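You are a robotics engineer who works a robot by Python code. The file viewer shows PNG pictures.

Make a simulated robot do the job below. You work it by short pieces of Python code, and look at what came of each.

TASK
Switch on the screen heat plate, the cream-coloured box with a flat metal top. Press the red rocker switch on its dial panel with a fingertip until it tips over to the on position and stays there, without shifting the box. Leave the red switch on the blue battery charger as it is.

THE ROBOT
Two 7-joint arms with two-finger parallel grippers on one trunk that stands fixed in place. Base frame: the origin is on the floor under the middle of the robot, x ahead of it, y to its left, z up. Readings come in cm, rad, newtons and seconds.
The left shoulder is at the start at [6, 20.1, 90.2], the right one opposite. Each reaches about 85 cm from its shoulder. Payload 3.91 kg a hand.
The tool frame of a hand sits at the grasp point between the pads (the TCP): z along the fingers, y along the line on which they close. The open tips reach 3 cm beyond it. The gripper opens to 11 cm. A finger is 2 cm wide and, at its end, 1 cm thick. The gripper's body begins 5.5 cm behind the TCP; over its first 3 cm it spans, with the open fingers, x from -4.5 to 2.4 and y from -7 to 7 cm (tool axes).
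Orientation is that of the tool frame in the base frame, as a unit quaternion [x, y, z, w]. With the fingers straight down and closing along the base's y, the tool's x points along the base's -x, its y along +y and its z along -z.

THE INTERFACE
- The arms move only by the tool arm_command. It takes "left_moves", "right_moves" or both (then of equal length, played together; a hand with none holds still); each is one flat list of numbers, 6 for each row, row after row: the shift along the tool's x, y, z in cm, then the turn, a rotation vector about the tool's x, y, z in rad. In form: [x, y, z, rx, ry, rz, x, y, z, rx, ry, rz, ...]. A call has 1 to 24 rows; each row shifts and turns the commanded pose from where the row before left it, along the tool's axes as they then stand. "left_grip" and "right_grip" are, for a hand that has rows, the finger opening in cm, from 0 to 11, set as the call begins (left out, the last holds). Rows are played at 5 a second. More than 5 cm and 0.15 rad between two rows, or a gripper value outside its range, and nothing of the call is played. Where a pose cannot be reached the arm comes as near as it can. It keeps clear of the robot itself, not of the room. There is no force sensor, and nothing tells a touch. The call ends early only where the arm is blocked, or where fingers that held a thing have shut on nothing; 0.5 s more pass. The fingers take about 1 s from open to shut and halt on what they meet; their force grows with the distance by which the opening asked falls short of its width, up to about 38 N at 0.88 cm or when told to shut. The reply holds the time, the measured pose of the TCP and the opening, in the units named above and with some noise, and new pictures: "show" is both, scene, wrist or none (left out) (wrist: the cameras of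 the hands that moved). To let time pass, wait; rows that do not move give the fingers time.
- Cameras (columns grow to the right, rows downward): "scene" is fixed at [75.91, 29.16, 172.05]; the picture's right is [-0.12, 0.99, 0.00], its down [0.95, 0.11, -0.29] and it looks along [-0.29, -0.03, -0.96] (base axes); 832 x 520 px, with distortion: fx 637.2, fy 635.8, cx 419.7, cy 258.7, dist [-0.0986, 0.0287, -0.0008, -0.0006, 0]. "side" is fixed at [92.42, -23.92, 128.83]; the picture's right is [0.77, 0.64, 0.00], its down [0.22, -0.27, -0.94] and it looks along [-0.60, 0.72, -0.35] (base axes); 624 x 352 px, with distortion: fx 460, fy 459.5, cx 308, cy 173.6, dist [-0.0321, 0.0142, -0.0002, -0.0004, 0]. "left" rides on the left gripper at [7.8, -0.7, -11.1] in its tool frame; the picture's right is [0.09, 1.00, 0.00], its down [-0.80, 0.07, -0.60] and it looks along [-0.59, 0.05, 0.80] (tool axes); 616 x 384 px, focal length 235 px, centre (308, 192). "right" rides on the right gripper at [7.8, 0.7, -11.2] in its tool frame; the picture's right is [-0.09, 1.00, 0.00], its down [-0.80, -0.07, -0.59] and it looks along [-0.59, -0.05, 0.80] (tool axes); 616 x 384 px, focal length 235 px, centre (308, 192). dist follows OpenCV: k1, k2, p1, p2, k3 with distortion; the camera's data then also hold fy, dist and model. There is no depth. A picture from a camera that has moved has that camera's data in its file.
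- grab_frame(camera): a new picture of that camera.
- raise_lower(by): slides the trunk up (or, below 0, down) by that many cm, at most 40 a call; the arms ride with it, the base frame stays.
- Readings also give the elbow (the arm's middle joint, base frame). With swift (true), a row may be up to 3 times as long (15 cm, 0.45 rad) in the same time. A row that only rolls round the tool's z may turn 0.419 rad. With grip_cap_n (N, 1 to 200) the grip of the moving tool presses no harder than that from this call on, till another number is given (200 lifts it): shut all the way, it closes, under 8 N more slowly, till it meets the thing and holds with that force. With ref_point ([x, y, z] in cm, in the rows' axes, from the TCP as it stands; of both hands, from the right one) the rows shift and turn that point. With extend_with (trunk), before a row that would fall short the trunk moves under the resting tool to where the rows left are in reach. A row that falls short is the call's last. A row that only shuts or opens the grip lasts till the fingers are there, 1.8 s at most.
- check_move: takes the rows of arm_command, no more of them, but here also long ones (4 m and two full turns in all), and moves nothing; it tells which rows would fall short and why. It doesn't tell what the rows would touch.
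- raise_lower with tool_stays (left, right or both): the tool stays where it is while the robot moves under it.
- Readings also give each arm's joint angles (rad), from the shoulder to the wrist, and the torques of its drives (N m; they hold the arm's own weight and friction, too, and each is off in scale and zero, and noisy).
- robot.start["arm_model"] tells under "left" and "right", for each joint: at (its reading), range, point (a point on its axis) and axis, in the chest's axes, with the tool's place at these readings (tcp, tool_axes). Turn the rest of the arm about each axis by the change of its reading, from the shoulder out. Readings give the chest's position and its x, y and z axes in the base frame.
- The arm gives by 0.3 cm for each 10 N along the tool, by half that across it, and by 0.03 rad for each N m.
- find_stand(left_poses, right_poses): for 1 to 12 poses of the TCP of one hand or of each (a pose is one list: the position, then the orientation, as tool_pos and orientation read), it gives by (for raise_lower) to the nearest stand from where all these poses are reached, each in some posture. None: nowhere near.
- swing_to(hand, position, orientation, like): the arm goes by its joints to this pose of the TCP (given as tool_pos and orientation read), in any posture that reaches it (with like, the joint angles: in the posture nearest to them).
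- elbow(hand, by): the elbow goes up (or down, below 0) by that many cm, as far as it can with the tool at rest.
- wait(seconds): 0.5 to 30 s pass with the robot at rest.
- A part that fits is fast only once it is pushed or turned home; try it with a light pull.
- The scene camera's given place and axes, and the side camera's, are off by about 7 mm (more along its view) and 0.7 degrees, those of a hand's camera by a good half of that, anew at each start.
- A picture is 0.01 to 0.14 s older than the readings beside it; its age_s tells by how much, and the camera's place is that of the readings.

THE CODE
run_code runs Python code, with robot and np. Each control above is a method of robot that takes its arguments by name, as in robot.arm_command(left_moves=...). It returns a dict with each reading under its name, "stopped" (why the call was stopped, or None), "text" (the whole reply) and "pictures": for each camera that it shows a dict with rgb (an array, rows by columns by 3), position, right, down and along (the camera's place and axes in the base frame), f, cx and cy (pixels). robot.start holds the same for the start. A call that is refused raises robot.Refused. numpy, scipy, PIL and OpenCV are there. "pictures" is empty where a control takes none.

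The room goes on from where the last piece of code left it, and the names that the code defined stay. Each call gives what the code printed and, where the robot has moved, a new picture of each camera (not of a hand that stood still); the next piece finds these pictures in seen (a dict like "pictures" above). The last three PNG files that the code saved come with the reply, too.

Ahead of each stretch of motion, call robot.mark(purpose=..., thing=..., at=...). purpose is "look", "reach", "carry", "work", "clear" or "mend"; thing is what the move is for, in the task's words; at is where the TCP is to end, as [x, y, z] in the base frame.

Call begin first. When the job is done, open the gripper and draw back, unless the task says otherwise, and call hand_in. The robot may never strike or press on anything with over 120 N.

Request:
begin()

```text
The code runs in /workdir/runs/start0.
time_s: 0.0
left_tool_pos: [41.37, 48.46, 102.86]
left_orientation: [0.0, 1.0, -0.001, -0.001]
left_opening: 11.01
left_joint angles: [0.342, 0.244, -0.082, 1.059, -0.3, 1.684, -0.478]
left_joint torques: [-2.96, -11.94, 1.47, -6.28, -0.07, 0.0, 0.06]
left_elbow: [13.69, 33.93, 119.86]
right_tool_pos: [44.64, 2.3, 111.51]
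right_orientation: [0.0, 1.0, -0.002, 0.0]
right_opening: 10.99
right_joint angles: [-0.801, 0.688, -0.143, 0.707, -0.195, 1.967, 0.623]
right_joint torques: [-4.01, -12.33, 0.73, -5.82, 0.04, 0.01, -0.01]
right_elbow: [20.76, -14.83, 119.91]
trunk travel left (down, up): [-34.6, 24.4]
chest position: [0.08, 0.19, 90.08]
chest axes: [[1.0, 0.0, -0.0017], [0.0, 1.0, -0.0012], [0.0017, 0.0012, 1.0]]
at 0 s; pictures: scene, right, left, side
```

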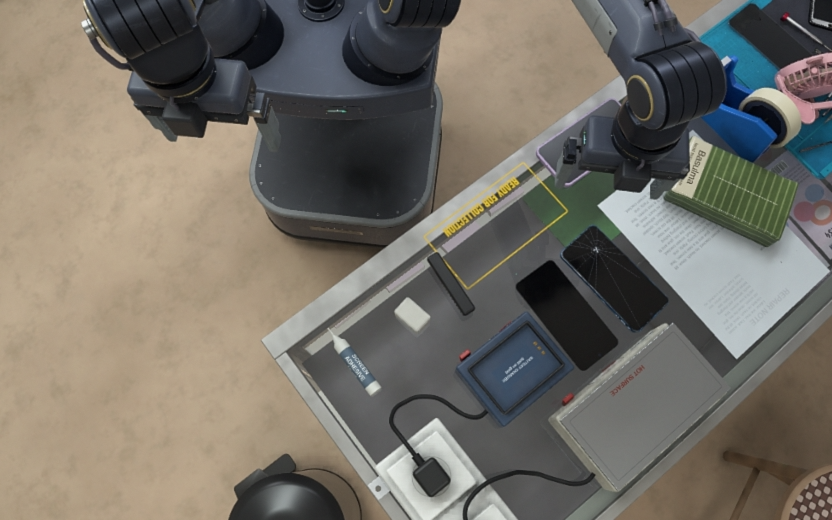

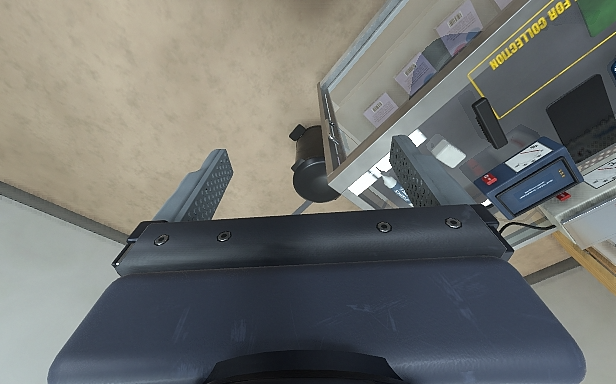

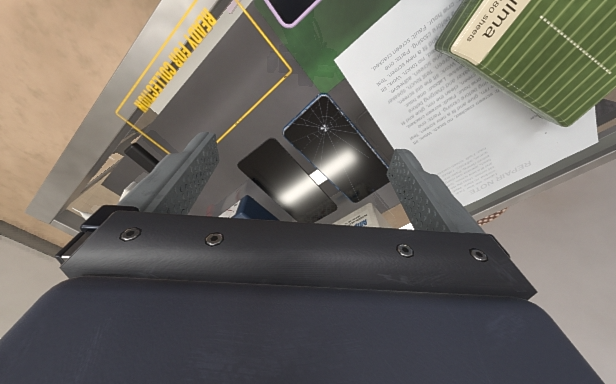

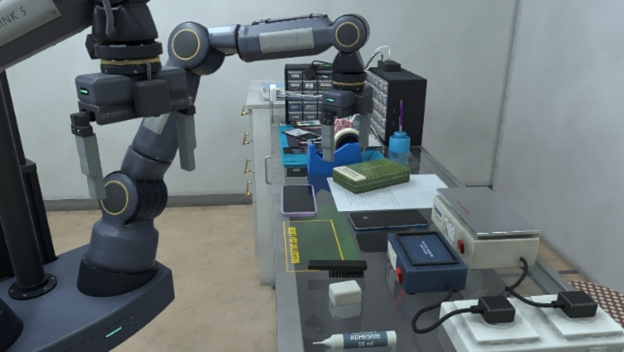

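```python
from PIL import Image
import cv2
S=robot.start
print(S.keys())
P=S['pictures']
for k,v in P.items():
    print(k,{a:b for a,b in v.items() if a!='rgb'})
def crop(p,box,s,name):
    im=Image.fromarray(p['rgb'] if isinstance(p,dict) else p).crop(box); im=im.resize((im.width*s,im.height*s),Image.BICUBIC); im.save(name)
crop(P['scene'],(440,290,740,510),4,'a.png')
crop(P['side'],(380,170,560,310),6,'b.png')
crop(P['right'],(460,120,616,260),6,'c.png')
print(S['arm_model'])
```

```text
dict_keys(['stopped', 'text', 'time_s', 'left_tool_pos', 'left_orientation', 'left_opening', 'left_joint angles', 'left_joint torques', 'left_elbow', 'right_tool_pos', 'right_orientation', 'right_opening', 'right_joint angles', 'right_joint torques', 'right_elbow', 'trunk travel left (down, up)', 'chest position', 'chest axes', 'pictures', 'arm_model'])
scene {'position': array([ 75.91,  29.16, 172.05]), 'right': array([-0.1191,  0.9929,  0.    ]), 'down': array([ 0.9498,  0.1139, -0.2912]), 'along': array([-0.2892, -0.0347, -0.9566]), 'f': 637.2, 'cx': 419.7, 'cy': 258.7, 'fy': 635.8, 'dist': array([-0.0986,  0.0287, -0.0008, -0.0006,  0.    ]), 'model': 'radial', 'age_s': 0.065}
right {'position': array([ 36.66,   3.24, 122.65]), 'right': array([ 0.0882,  0.9961, -0.0014]), 'down': array([ 0.8012, -0.0701,  0.5943]), 'along': array([ 0.5919, -0.0535, -0.8043]), 'f': 235.3, 'cx': 308.0, 'cy': 192.0, 'age_s': 0.035}
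left {'position': array([ 33.58,  47.62, 113.99]), 'right': array([-0.0872,  0.9962, -0.0012]), 'down': array([0.8015, 0.0709, 0.5937]), 'along': array([ 0.5915,  0.0508, -0.8047]), 'f': 235.3, 'cx': 308.0, 'cy': 192.0, 'age_s': 0.025}
side {'position': array([ 92.42, -23.92, 128.83]), 'right': array([0.7678, 0.6407, 0.    ]), 'down': array([ 0.2234, -0.2677, -0.9372]), 'along': array([-0.6005,  0.7196, -0.3487]), 'f': 460.0, 'cx': 308.0, 'cy': 173.6, 'fy': 459.5, 'dist': array([-0.0321,  0.0142, -0.0002, -0.0004,  0.    ]), 'model': 'radial', 'age_s': 0.089}
{'left': {'at': [0.34243, 0.24452, -0.08186, 1.05959, -0.30055, 1.68477, -0.47822], 'range': [[-2.25147, 2.25147], [-1.46608, 2.05949], [-2.56563, 2.56563], [0.03491, 2.6529], [-2.86234, 2.86234], [-2.00713, 2.00713], [-3.00197, 3.00197]], 'point': [[5.87, 14.53, -15.07], [5.85, 20.03, 0.06], [8.14, 24.17, 9.02], [13.5, 33.82, 29.95], [22.31, 38.39, 31.11], [41.01, 48.08, 33.59], [41.03, 48.09, 26.59]], 'axis': [[-0.0016, 0.3418, 0.9398], [-0.3352, 0.8852, -0.3225], [-0.2265, -0.408, -0.8845], [-0.4089, 0.864, -0.2938], [-0.8818, -0.457, -0.1165], [-0.4601, 0.8879, 0.0001], [-0.0025, -0.0014, 1.0]], 'slides': [False, False, False, False, False, False, False], 'tcp': [41.07, 48.11, 13.09], 'tool_axes': [[-1.0, 0.0001, -0.0025], [0.0001, 1.0, 0.0014], [0.0025, 0.0014, -1.0]]}, 'right': {'at': [-0.80023, 0.68766, -0.14277, 0.70738, -0.1953, 1.96751, 0.62378], 'range': [[-2.25147, 2.25147], [-1.46608, 2.05949], [-2.56563, 2.56563], [0.03491, 2.6529], [-2.86234, 2.86234], [-2.00713, 2.00713], [-3.00197, 3.00197]], 'point': [[5.87, -14.71, -15.1], [5.85, -20.25, 0.01], [10.31, -18.61, 8.96], [20.74, -14.78, 29.85], [28.21, -9.41, 33.74], [44.08, 2.0, 41.99], [44.09, 2.01, 34.99]], 'axis': [[0.0016, 0.344, -0.939], [-0.718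, 0.654, 0.2384], [0.4406, 0.1618, 0.883], [-0.6339, 0.7525, 0.1784], [0.7479, 0.5379, 0.389], [-0.5837, 0.812, -0.0004], [0.0025, 0.0014, -1.0]], 'slides': [False, False, False, False, False, False, False], 'tcp': [44.13, 2.03, 21.49], 'tool_axes': [[-1.0, 0.0004, -0.0025], [0.0004, 1.0, 0.0014], [0.0025, 0.0014, -1.0]]}}
at 0 s; pictures: a.png, b.png, c.png
```

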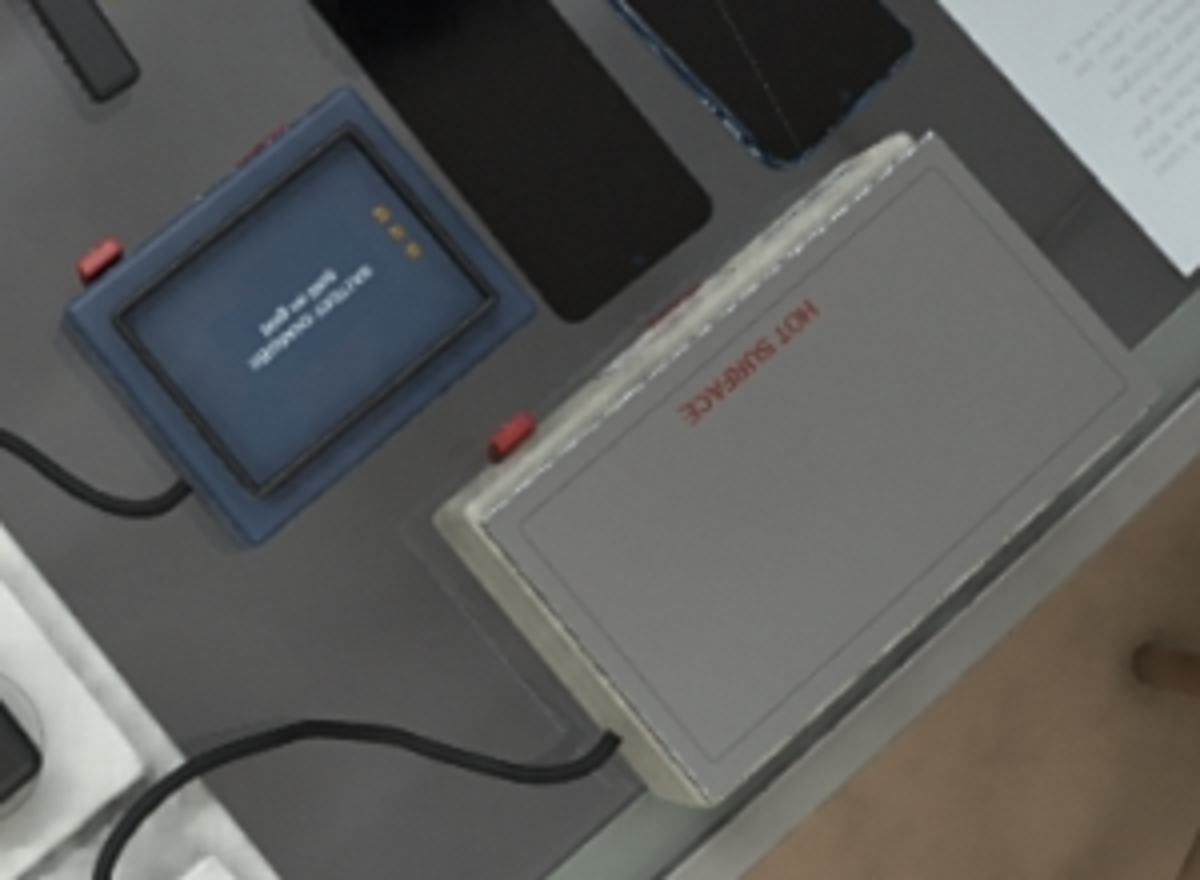

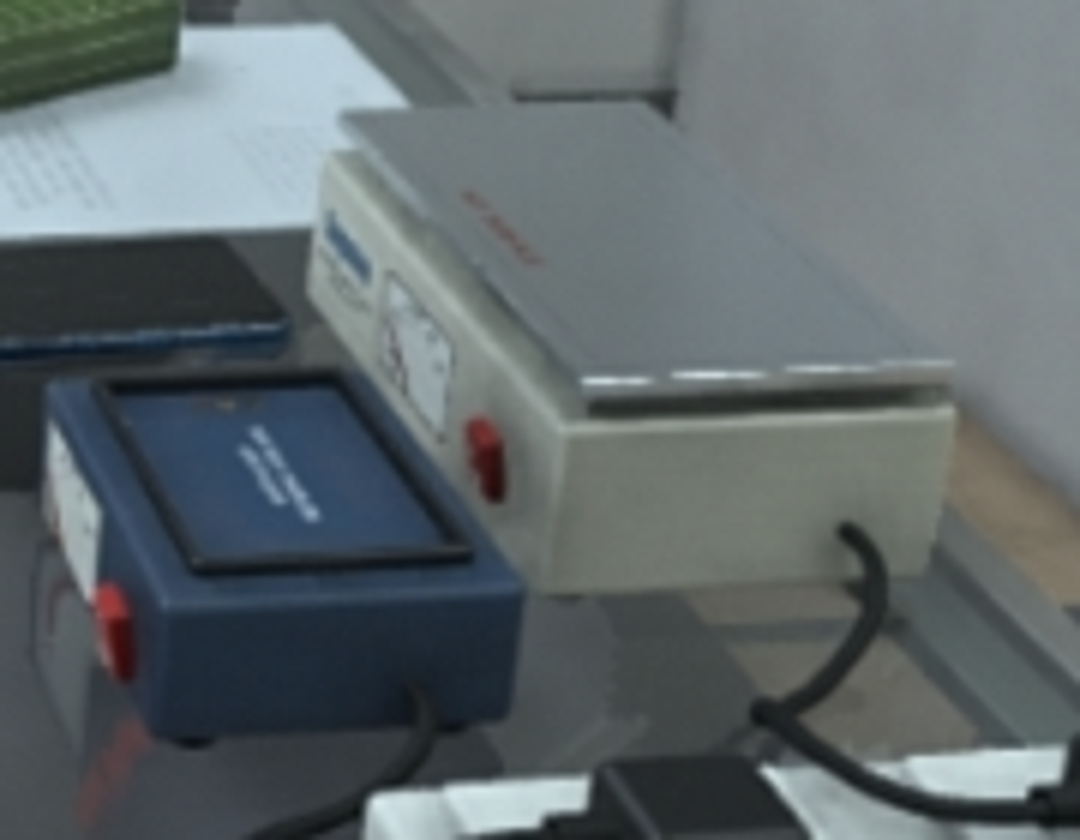

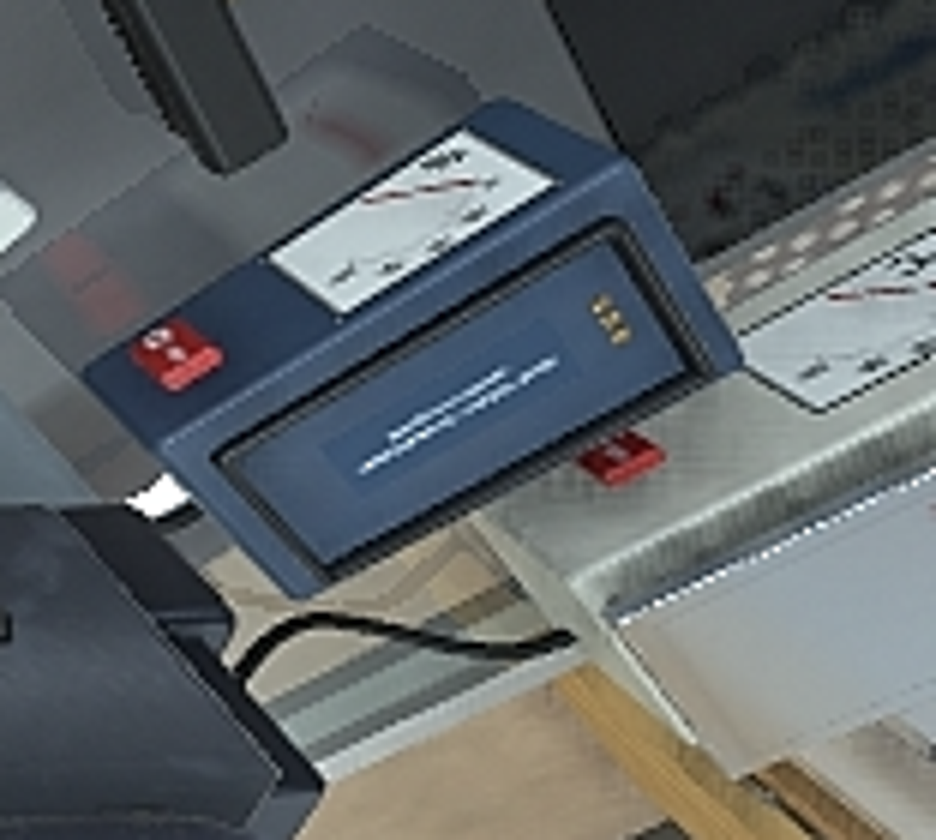

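```python
def ray(p,u,v):
    fx=p['f']; fy=p.get('fy',fx)
    if 'dist' in p:
        K=np.array([[fx,0,p['cx']],[0,fy,p['cy']],[0,0,1]])
        x,y=cv2.undistortPoints(np.array([[[u,v]]],float),K,np.array(p['dist']))[0,0]
    else: x,y=(u-p['cx'])/fx,(v-p['cy'])/fy
    d=np.array(p['along'])+x*np.array(p['right'])+y*np.array(p['down'])
    return np.array(p['position']),d/np.linalg.norm(d)
def proj(p,X):
    X=np.atleast_2d(X)-np.array(p['position'])
    x=X@p['right']/(X@p['along']); y=X@p['down']/(X@p['along'])
    if 'dist' in p:
        k1,k2,p1,p2,k3=p['dist']; r=x*x+y*y; s=1+k1*r+k2*r*r+k3*r**3
        x,y=x*s+2*p1*x*y+p2*(r+2*x*x), y*s+p1*(r+2*y*y)+2*p2*x*y
    return np.c_[p['f']*x+p['cx'],p.get('fy',p['f'])*y+p['cy']]
def tri(rs):
    A=np.zeros((3,3));b=np.zeros(3)
    for o,d in rs:
        M=np.eye(3)-np.outer(d,d);A+=M;b+=M@o
    X=np.linalg.solve(A,b)
    return X,[round(float(np.linalg.norm(np.cross(X-o,d))),2) for o,d in rs]
sc=lambda u,v: ray(P['scene'],440+u/4-.5,290+v/4-.5)
si=lambda u,v: ray(P['side'],380+u/6-.5,170+v/6-.5)
ri=lambda u,v: ray(P['right'],460+u/6-.5,120+v/6-.5)
np.set_printoptions(precision=2,suppress=True)
pts={'sw_top':[sc(512,435),si(482,428),ri(636,470)],
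'ch_sw_top':[sc(100,257),si(112,600),ri(193,370)],
'plate_FR':[sc(478,520),si(583,380),ri(612,618)],
'plate_FL':[sc(930,133),si(340,113)],
'plate_BR':[sc(708,802),si(953,363),ri(735,778)],
'plate_BL':[sc(1160,392),si(643,101)],
'box_FRtop':[sc(462,515),si(565,428),ri(574,585)],
'box_FRbot':[sc(435,518),si(545,592)],
'ch_FRtop':[sc(76,315),si(168,607),ri(162,447)],
'ch_BRtop':[sc(254,546),si(522,583),ri(290,598)],
'ch_BLtop':[sc(537,312),ri(744,362)],
'ch_FLtop':[sc(350,90),si(50,383),ri(625,160)],
'ch_FRbot':[si(155,738),ri(84,372)],
}
X={}
for k,v in pts.items():
    X[k],e=tri(v); print(k,X[k],e, tri(v[:2])[0])
```

```text
sw_top [67.14 47.46 89.32] [0.25, 0.56, 0.5] [67.44 47.1  90.12]
ch_sw_top [62.79 33.64 88.47] [0.18, 0.53, 0.5] [63.09 33.51 89.19]
plate_FR [70.23 45.91 92.47] [0.23, 0.67, 0.59] [70.51 45.54 93.35]
plate_FL [56.91 59.24 93.42] [0.11, 0.11] [56.91 59.24 93.42]
plate_BR [77.91 53.44 92.6 ] [0.27, 0.64, 0.51] [78.11 52.97 93.41]
plate_BL [64.47 66.71 93.5 ] [0.2, 0.2] [64.47 66.71 93.5 ]
box_FRtop [70.03 45.69 91.11] [0.24, 0.56, 0.48] [70.3  45.34 91.87]
box_FRbot [70.21 45.57 86.49] [0.23, 0.23] [70.21 45.57 86.49]
ch_FRtop [64.85 32.96 89.4 ] [0.21, 0.5, 0.5] [65.1  32.86 90.08]
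ch_BRtop [71.58 39.35 89.54] [0.16, 0.69, 0.67] [71.81 39.17 90.45]
ch_BLtop [63.06 48.02 88.97] [0.16, 0.16] [63.06 48.02 88.97]
ch_FLtop [56.32 41.3  89.58] [0.33, 0.59, 0.57] [56.77 41.01 90.44]
ch_FRbot [64.71 32.93 85.43] [0.49, 0.49] [64.71 32.93 85.43]
at 0 s; pictures: none, as the robot has not moved
```

```python
def avg(cam,n=6):
    fs=[robot.grab_frame(camera=cam)['pictures'][cam] for i in range(n)]
    p=dict(fs[-1]); p['rgb']=np.mean([f['rgb'].astype(float) for f in fs],0).round().astype(np.uint8)
    for k in ['position','right','down','along']: p[k]=np.mean([f[k] for f in fs],0)
    return p
A0={c:avg(c) for c in ['scene','side','left','right']}
crop(A0['side'],(55,60,215,215),6,'a.png')
crop(A0['side'],(435,215,495,280),16,'b.png')
crop(A0['left'],(80,100,540,260),3,'c.png')
```

```text
at 0 s; pictures: a.png, b.png, c.png
```

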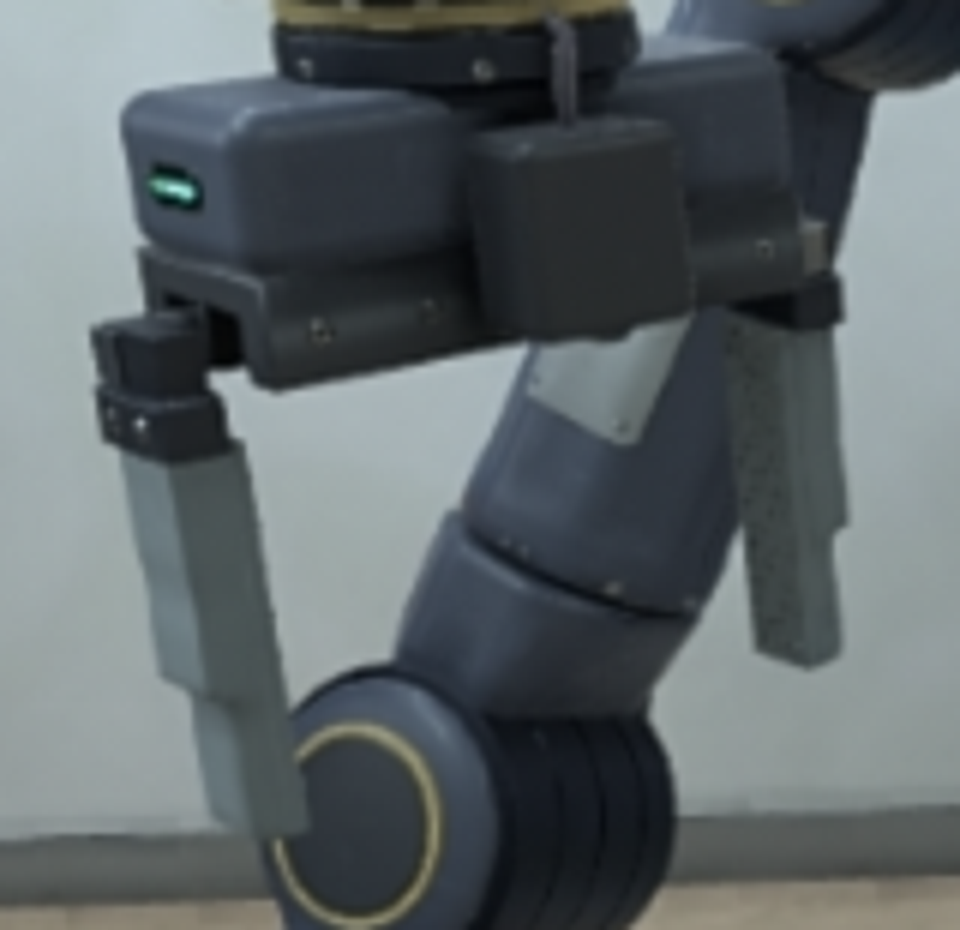

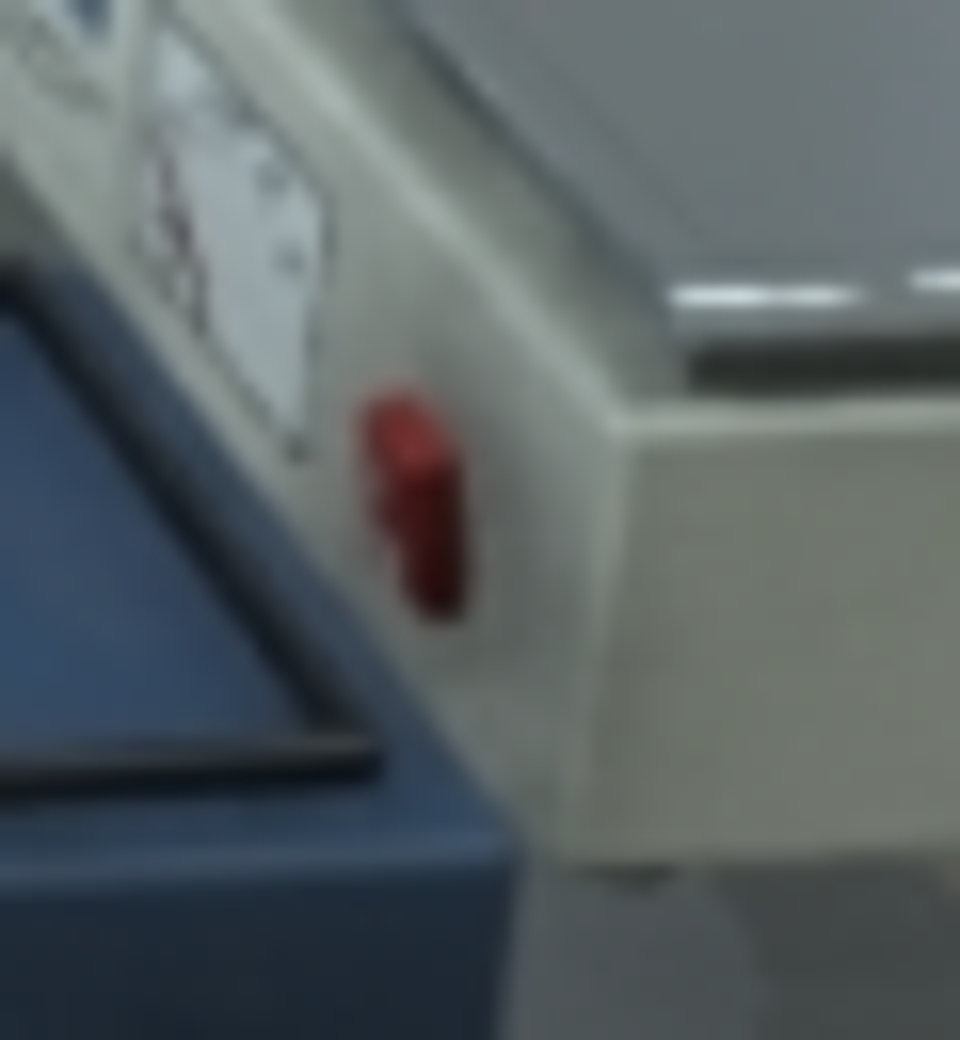

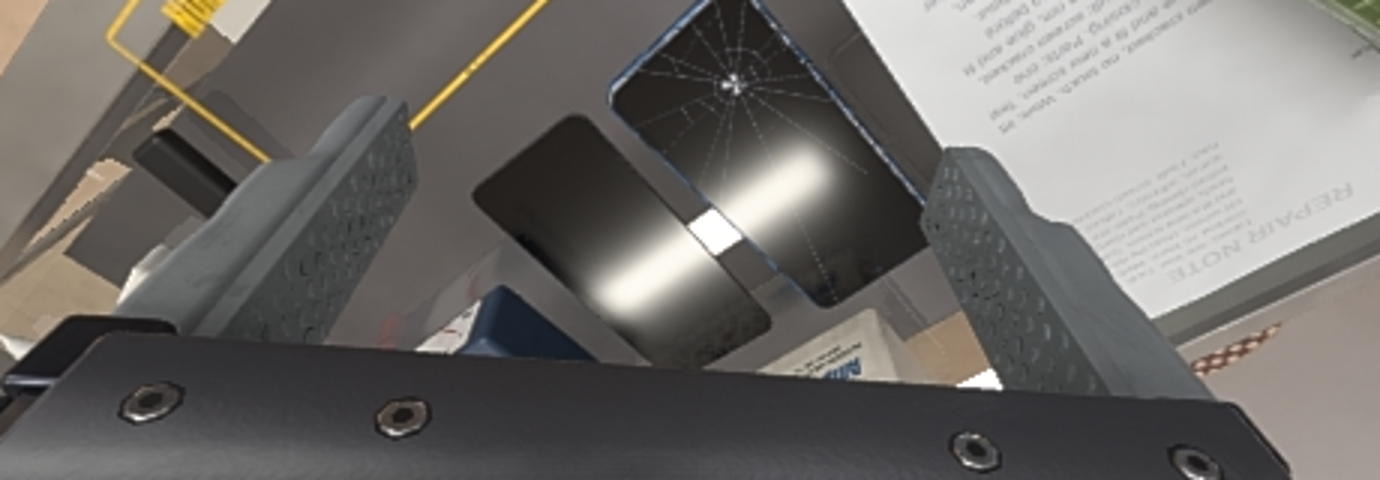

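```python
from scipy.spatial.transform import Rotation as Rot
from PIL import ImageDraw
def pose(r,h): return np.array(r[h+'_tool_pos']),Rot.from_quat(r[h+'_orientation']).as_matrix()
def fingers(p,R,op):
    segs=[]
    for s in (-1,1):
        c=[(-1,s*op/2),(1,s*op/2),(1,s*(op/2+1)),(-1,s*(op/2+1))]
        for i in range(4):
            a=c[i];b=c[(i+1)%4]
            segs.append((p+R@[a[0],a[1],3],p+R@[b[0],b[1],3]))
            segs.append((p+R@[a[0],a[1],3],p+R@[a[0],a[1],0]))
    return segs
def over(p,box,s,name,segs=(),pts=()):
    im=Image.fromarray(p['rgb']).crop(box); im=im.resize((im.width*s,im.height*s),Image.BICUBIC); d=ImageDraw.Draw(im)
    f=lambda X:[tuple(q) for q in (proj(p,np.array(X))+.5-box[:2])*s]
    for a,b in segs: d.line(f([a,b]),fill=(0,255,0))
    for q in pts:
        (u,v),=f([q]); d.ellipse((u-3,v-3,u+3,v+3),outline=(255,255,0))
    im.save(name)
sg=fingers(*pose(S,'left'),11)+fingers(*pose(S,'right'),11)
over(A0['side'],(70,120,390,215),5,'a.png',sg)
over(A0['left'],(150,110,450,210),5,'b.png',sg[:16])
over(A0['right'],(150,110,450,210),5,'c.png',sg[16:])
```

```text
at 0 s; pictures: a.png, b.png, c.png
```

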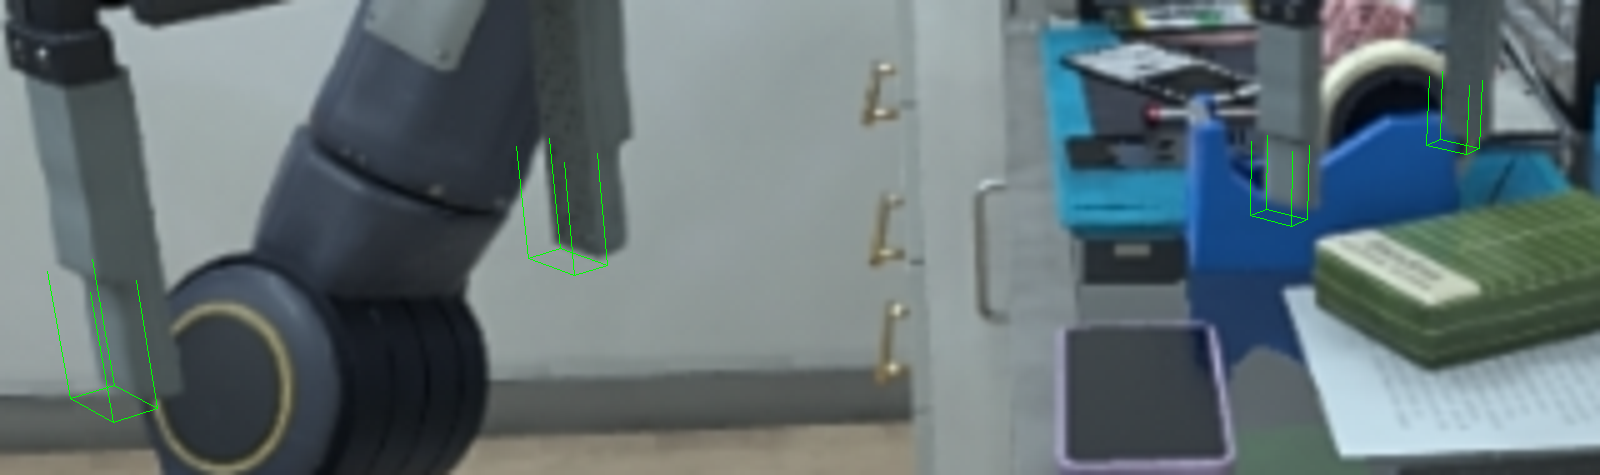

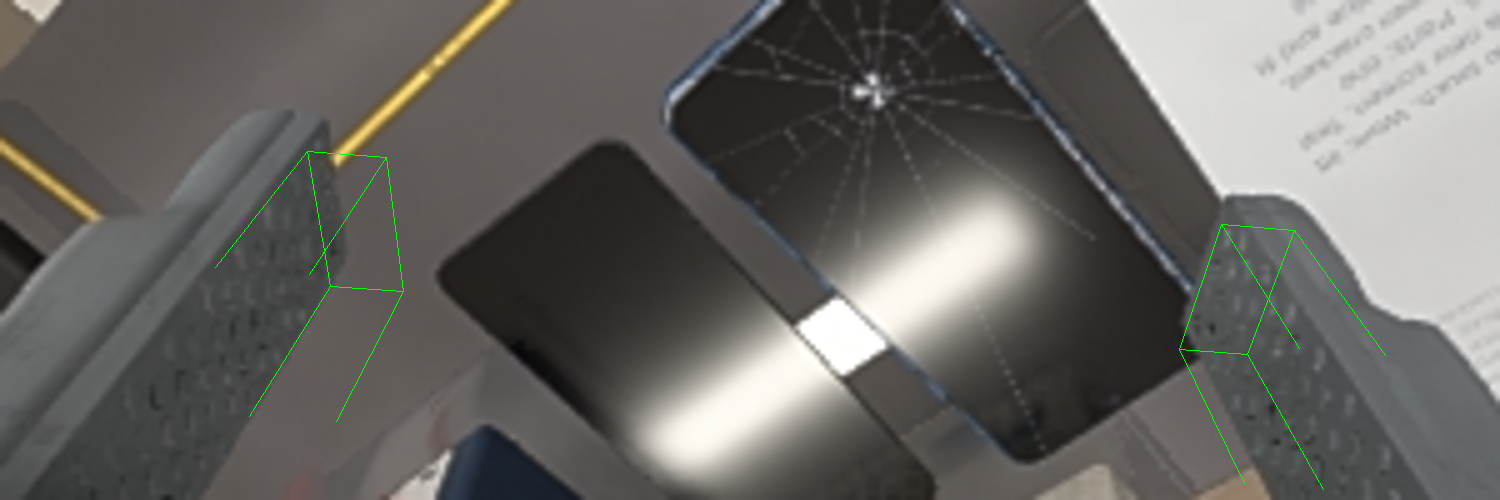

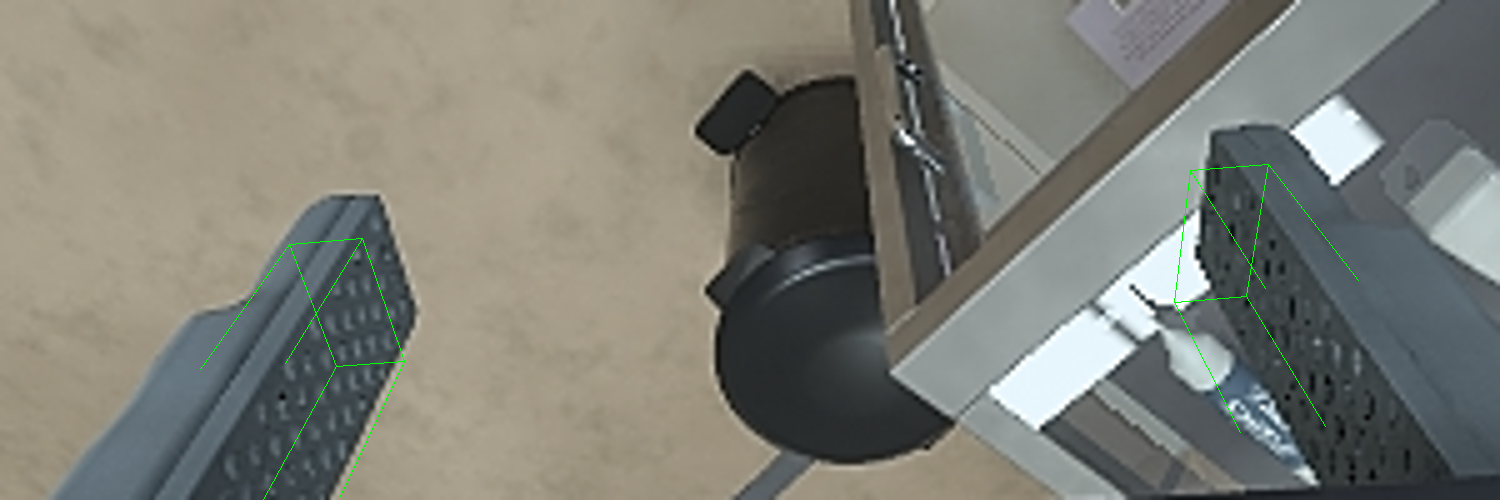

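```python
over(A0['scene'],(400,140,740,380),4,'a.png',sg)
over(A0['scene'],(130,70,330,190),6,'b.png',sg)
over(A0['right'],(440,0,616,260),5,'c.png')
```

```text
at 0 s; pictures: a.png, b.png, c.png
```

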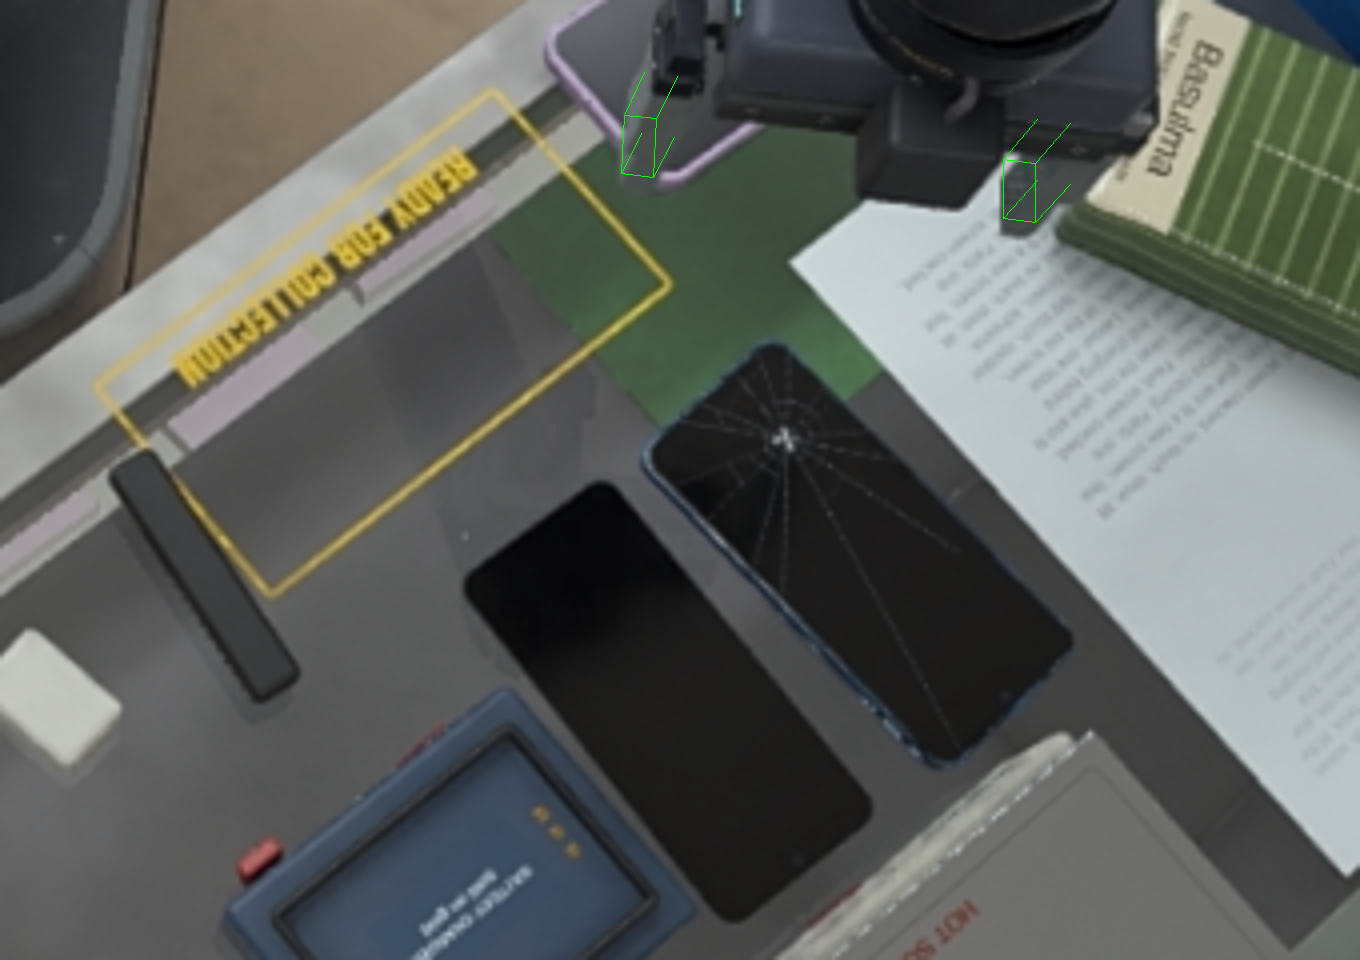

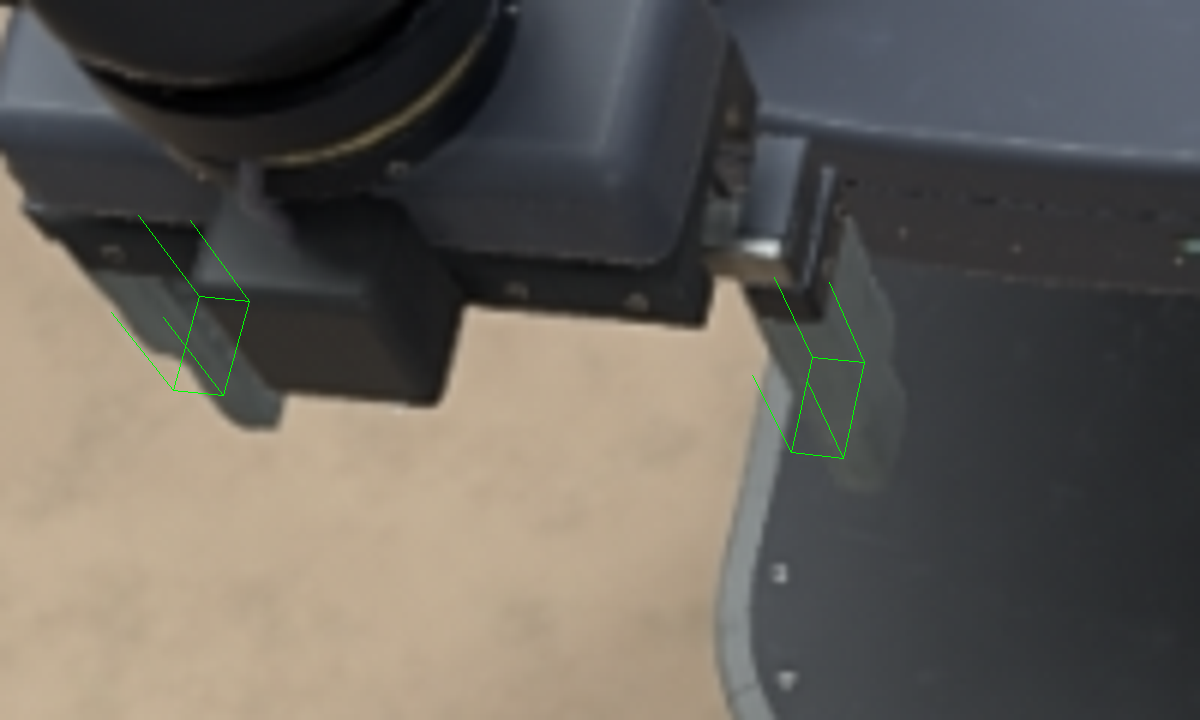

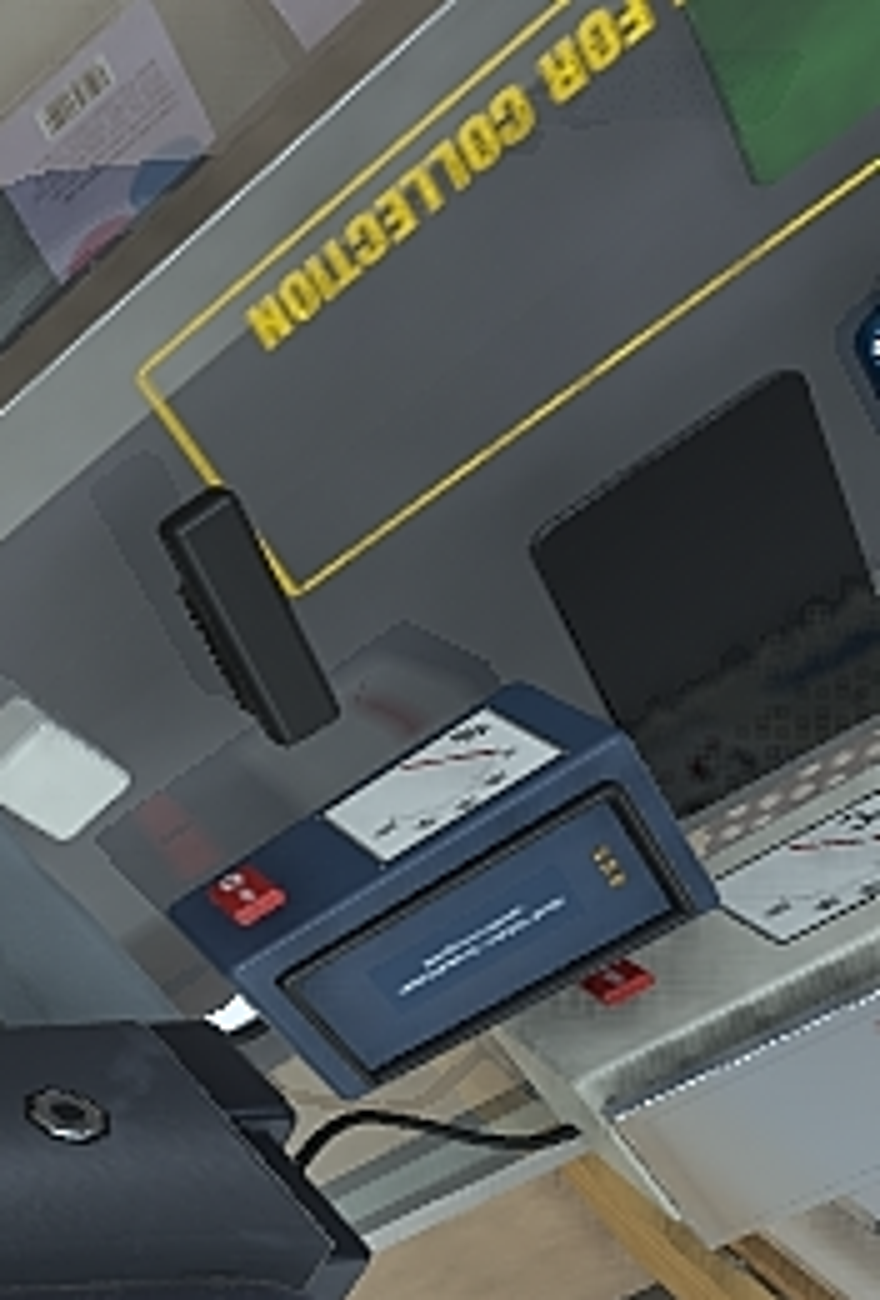

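```python
over(A0['side'],(270,165,470,295),7,'a.png')
over(A0['left'],(100,0,480,240),4,'b.png')
over(A0['scene'],(530,350,610,430),14,'c.png')
```

```text
at 0 s; pictures: a.png, b.png, c.png
```

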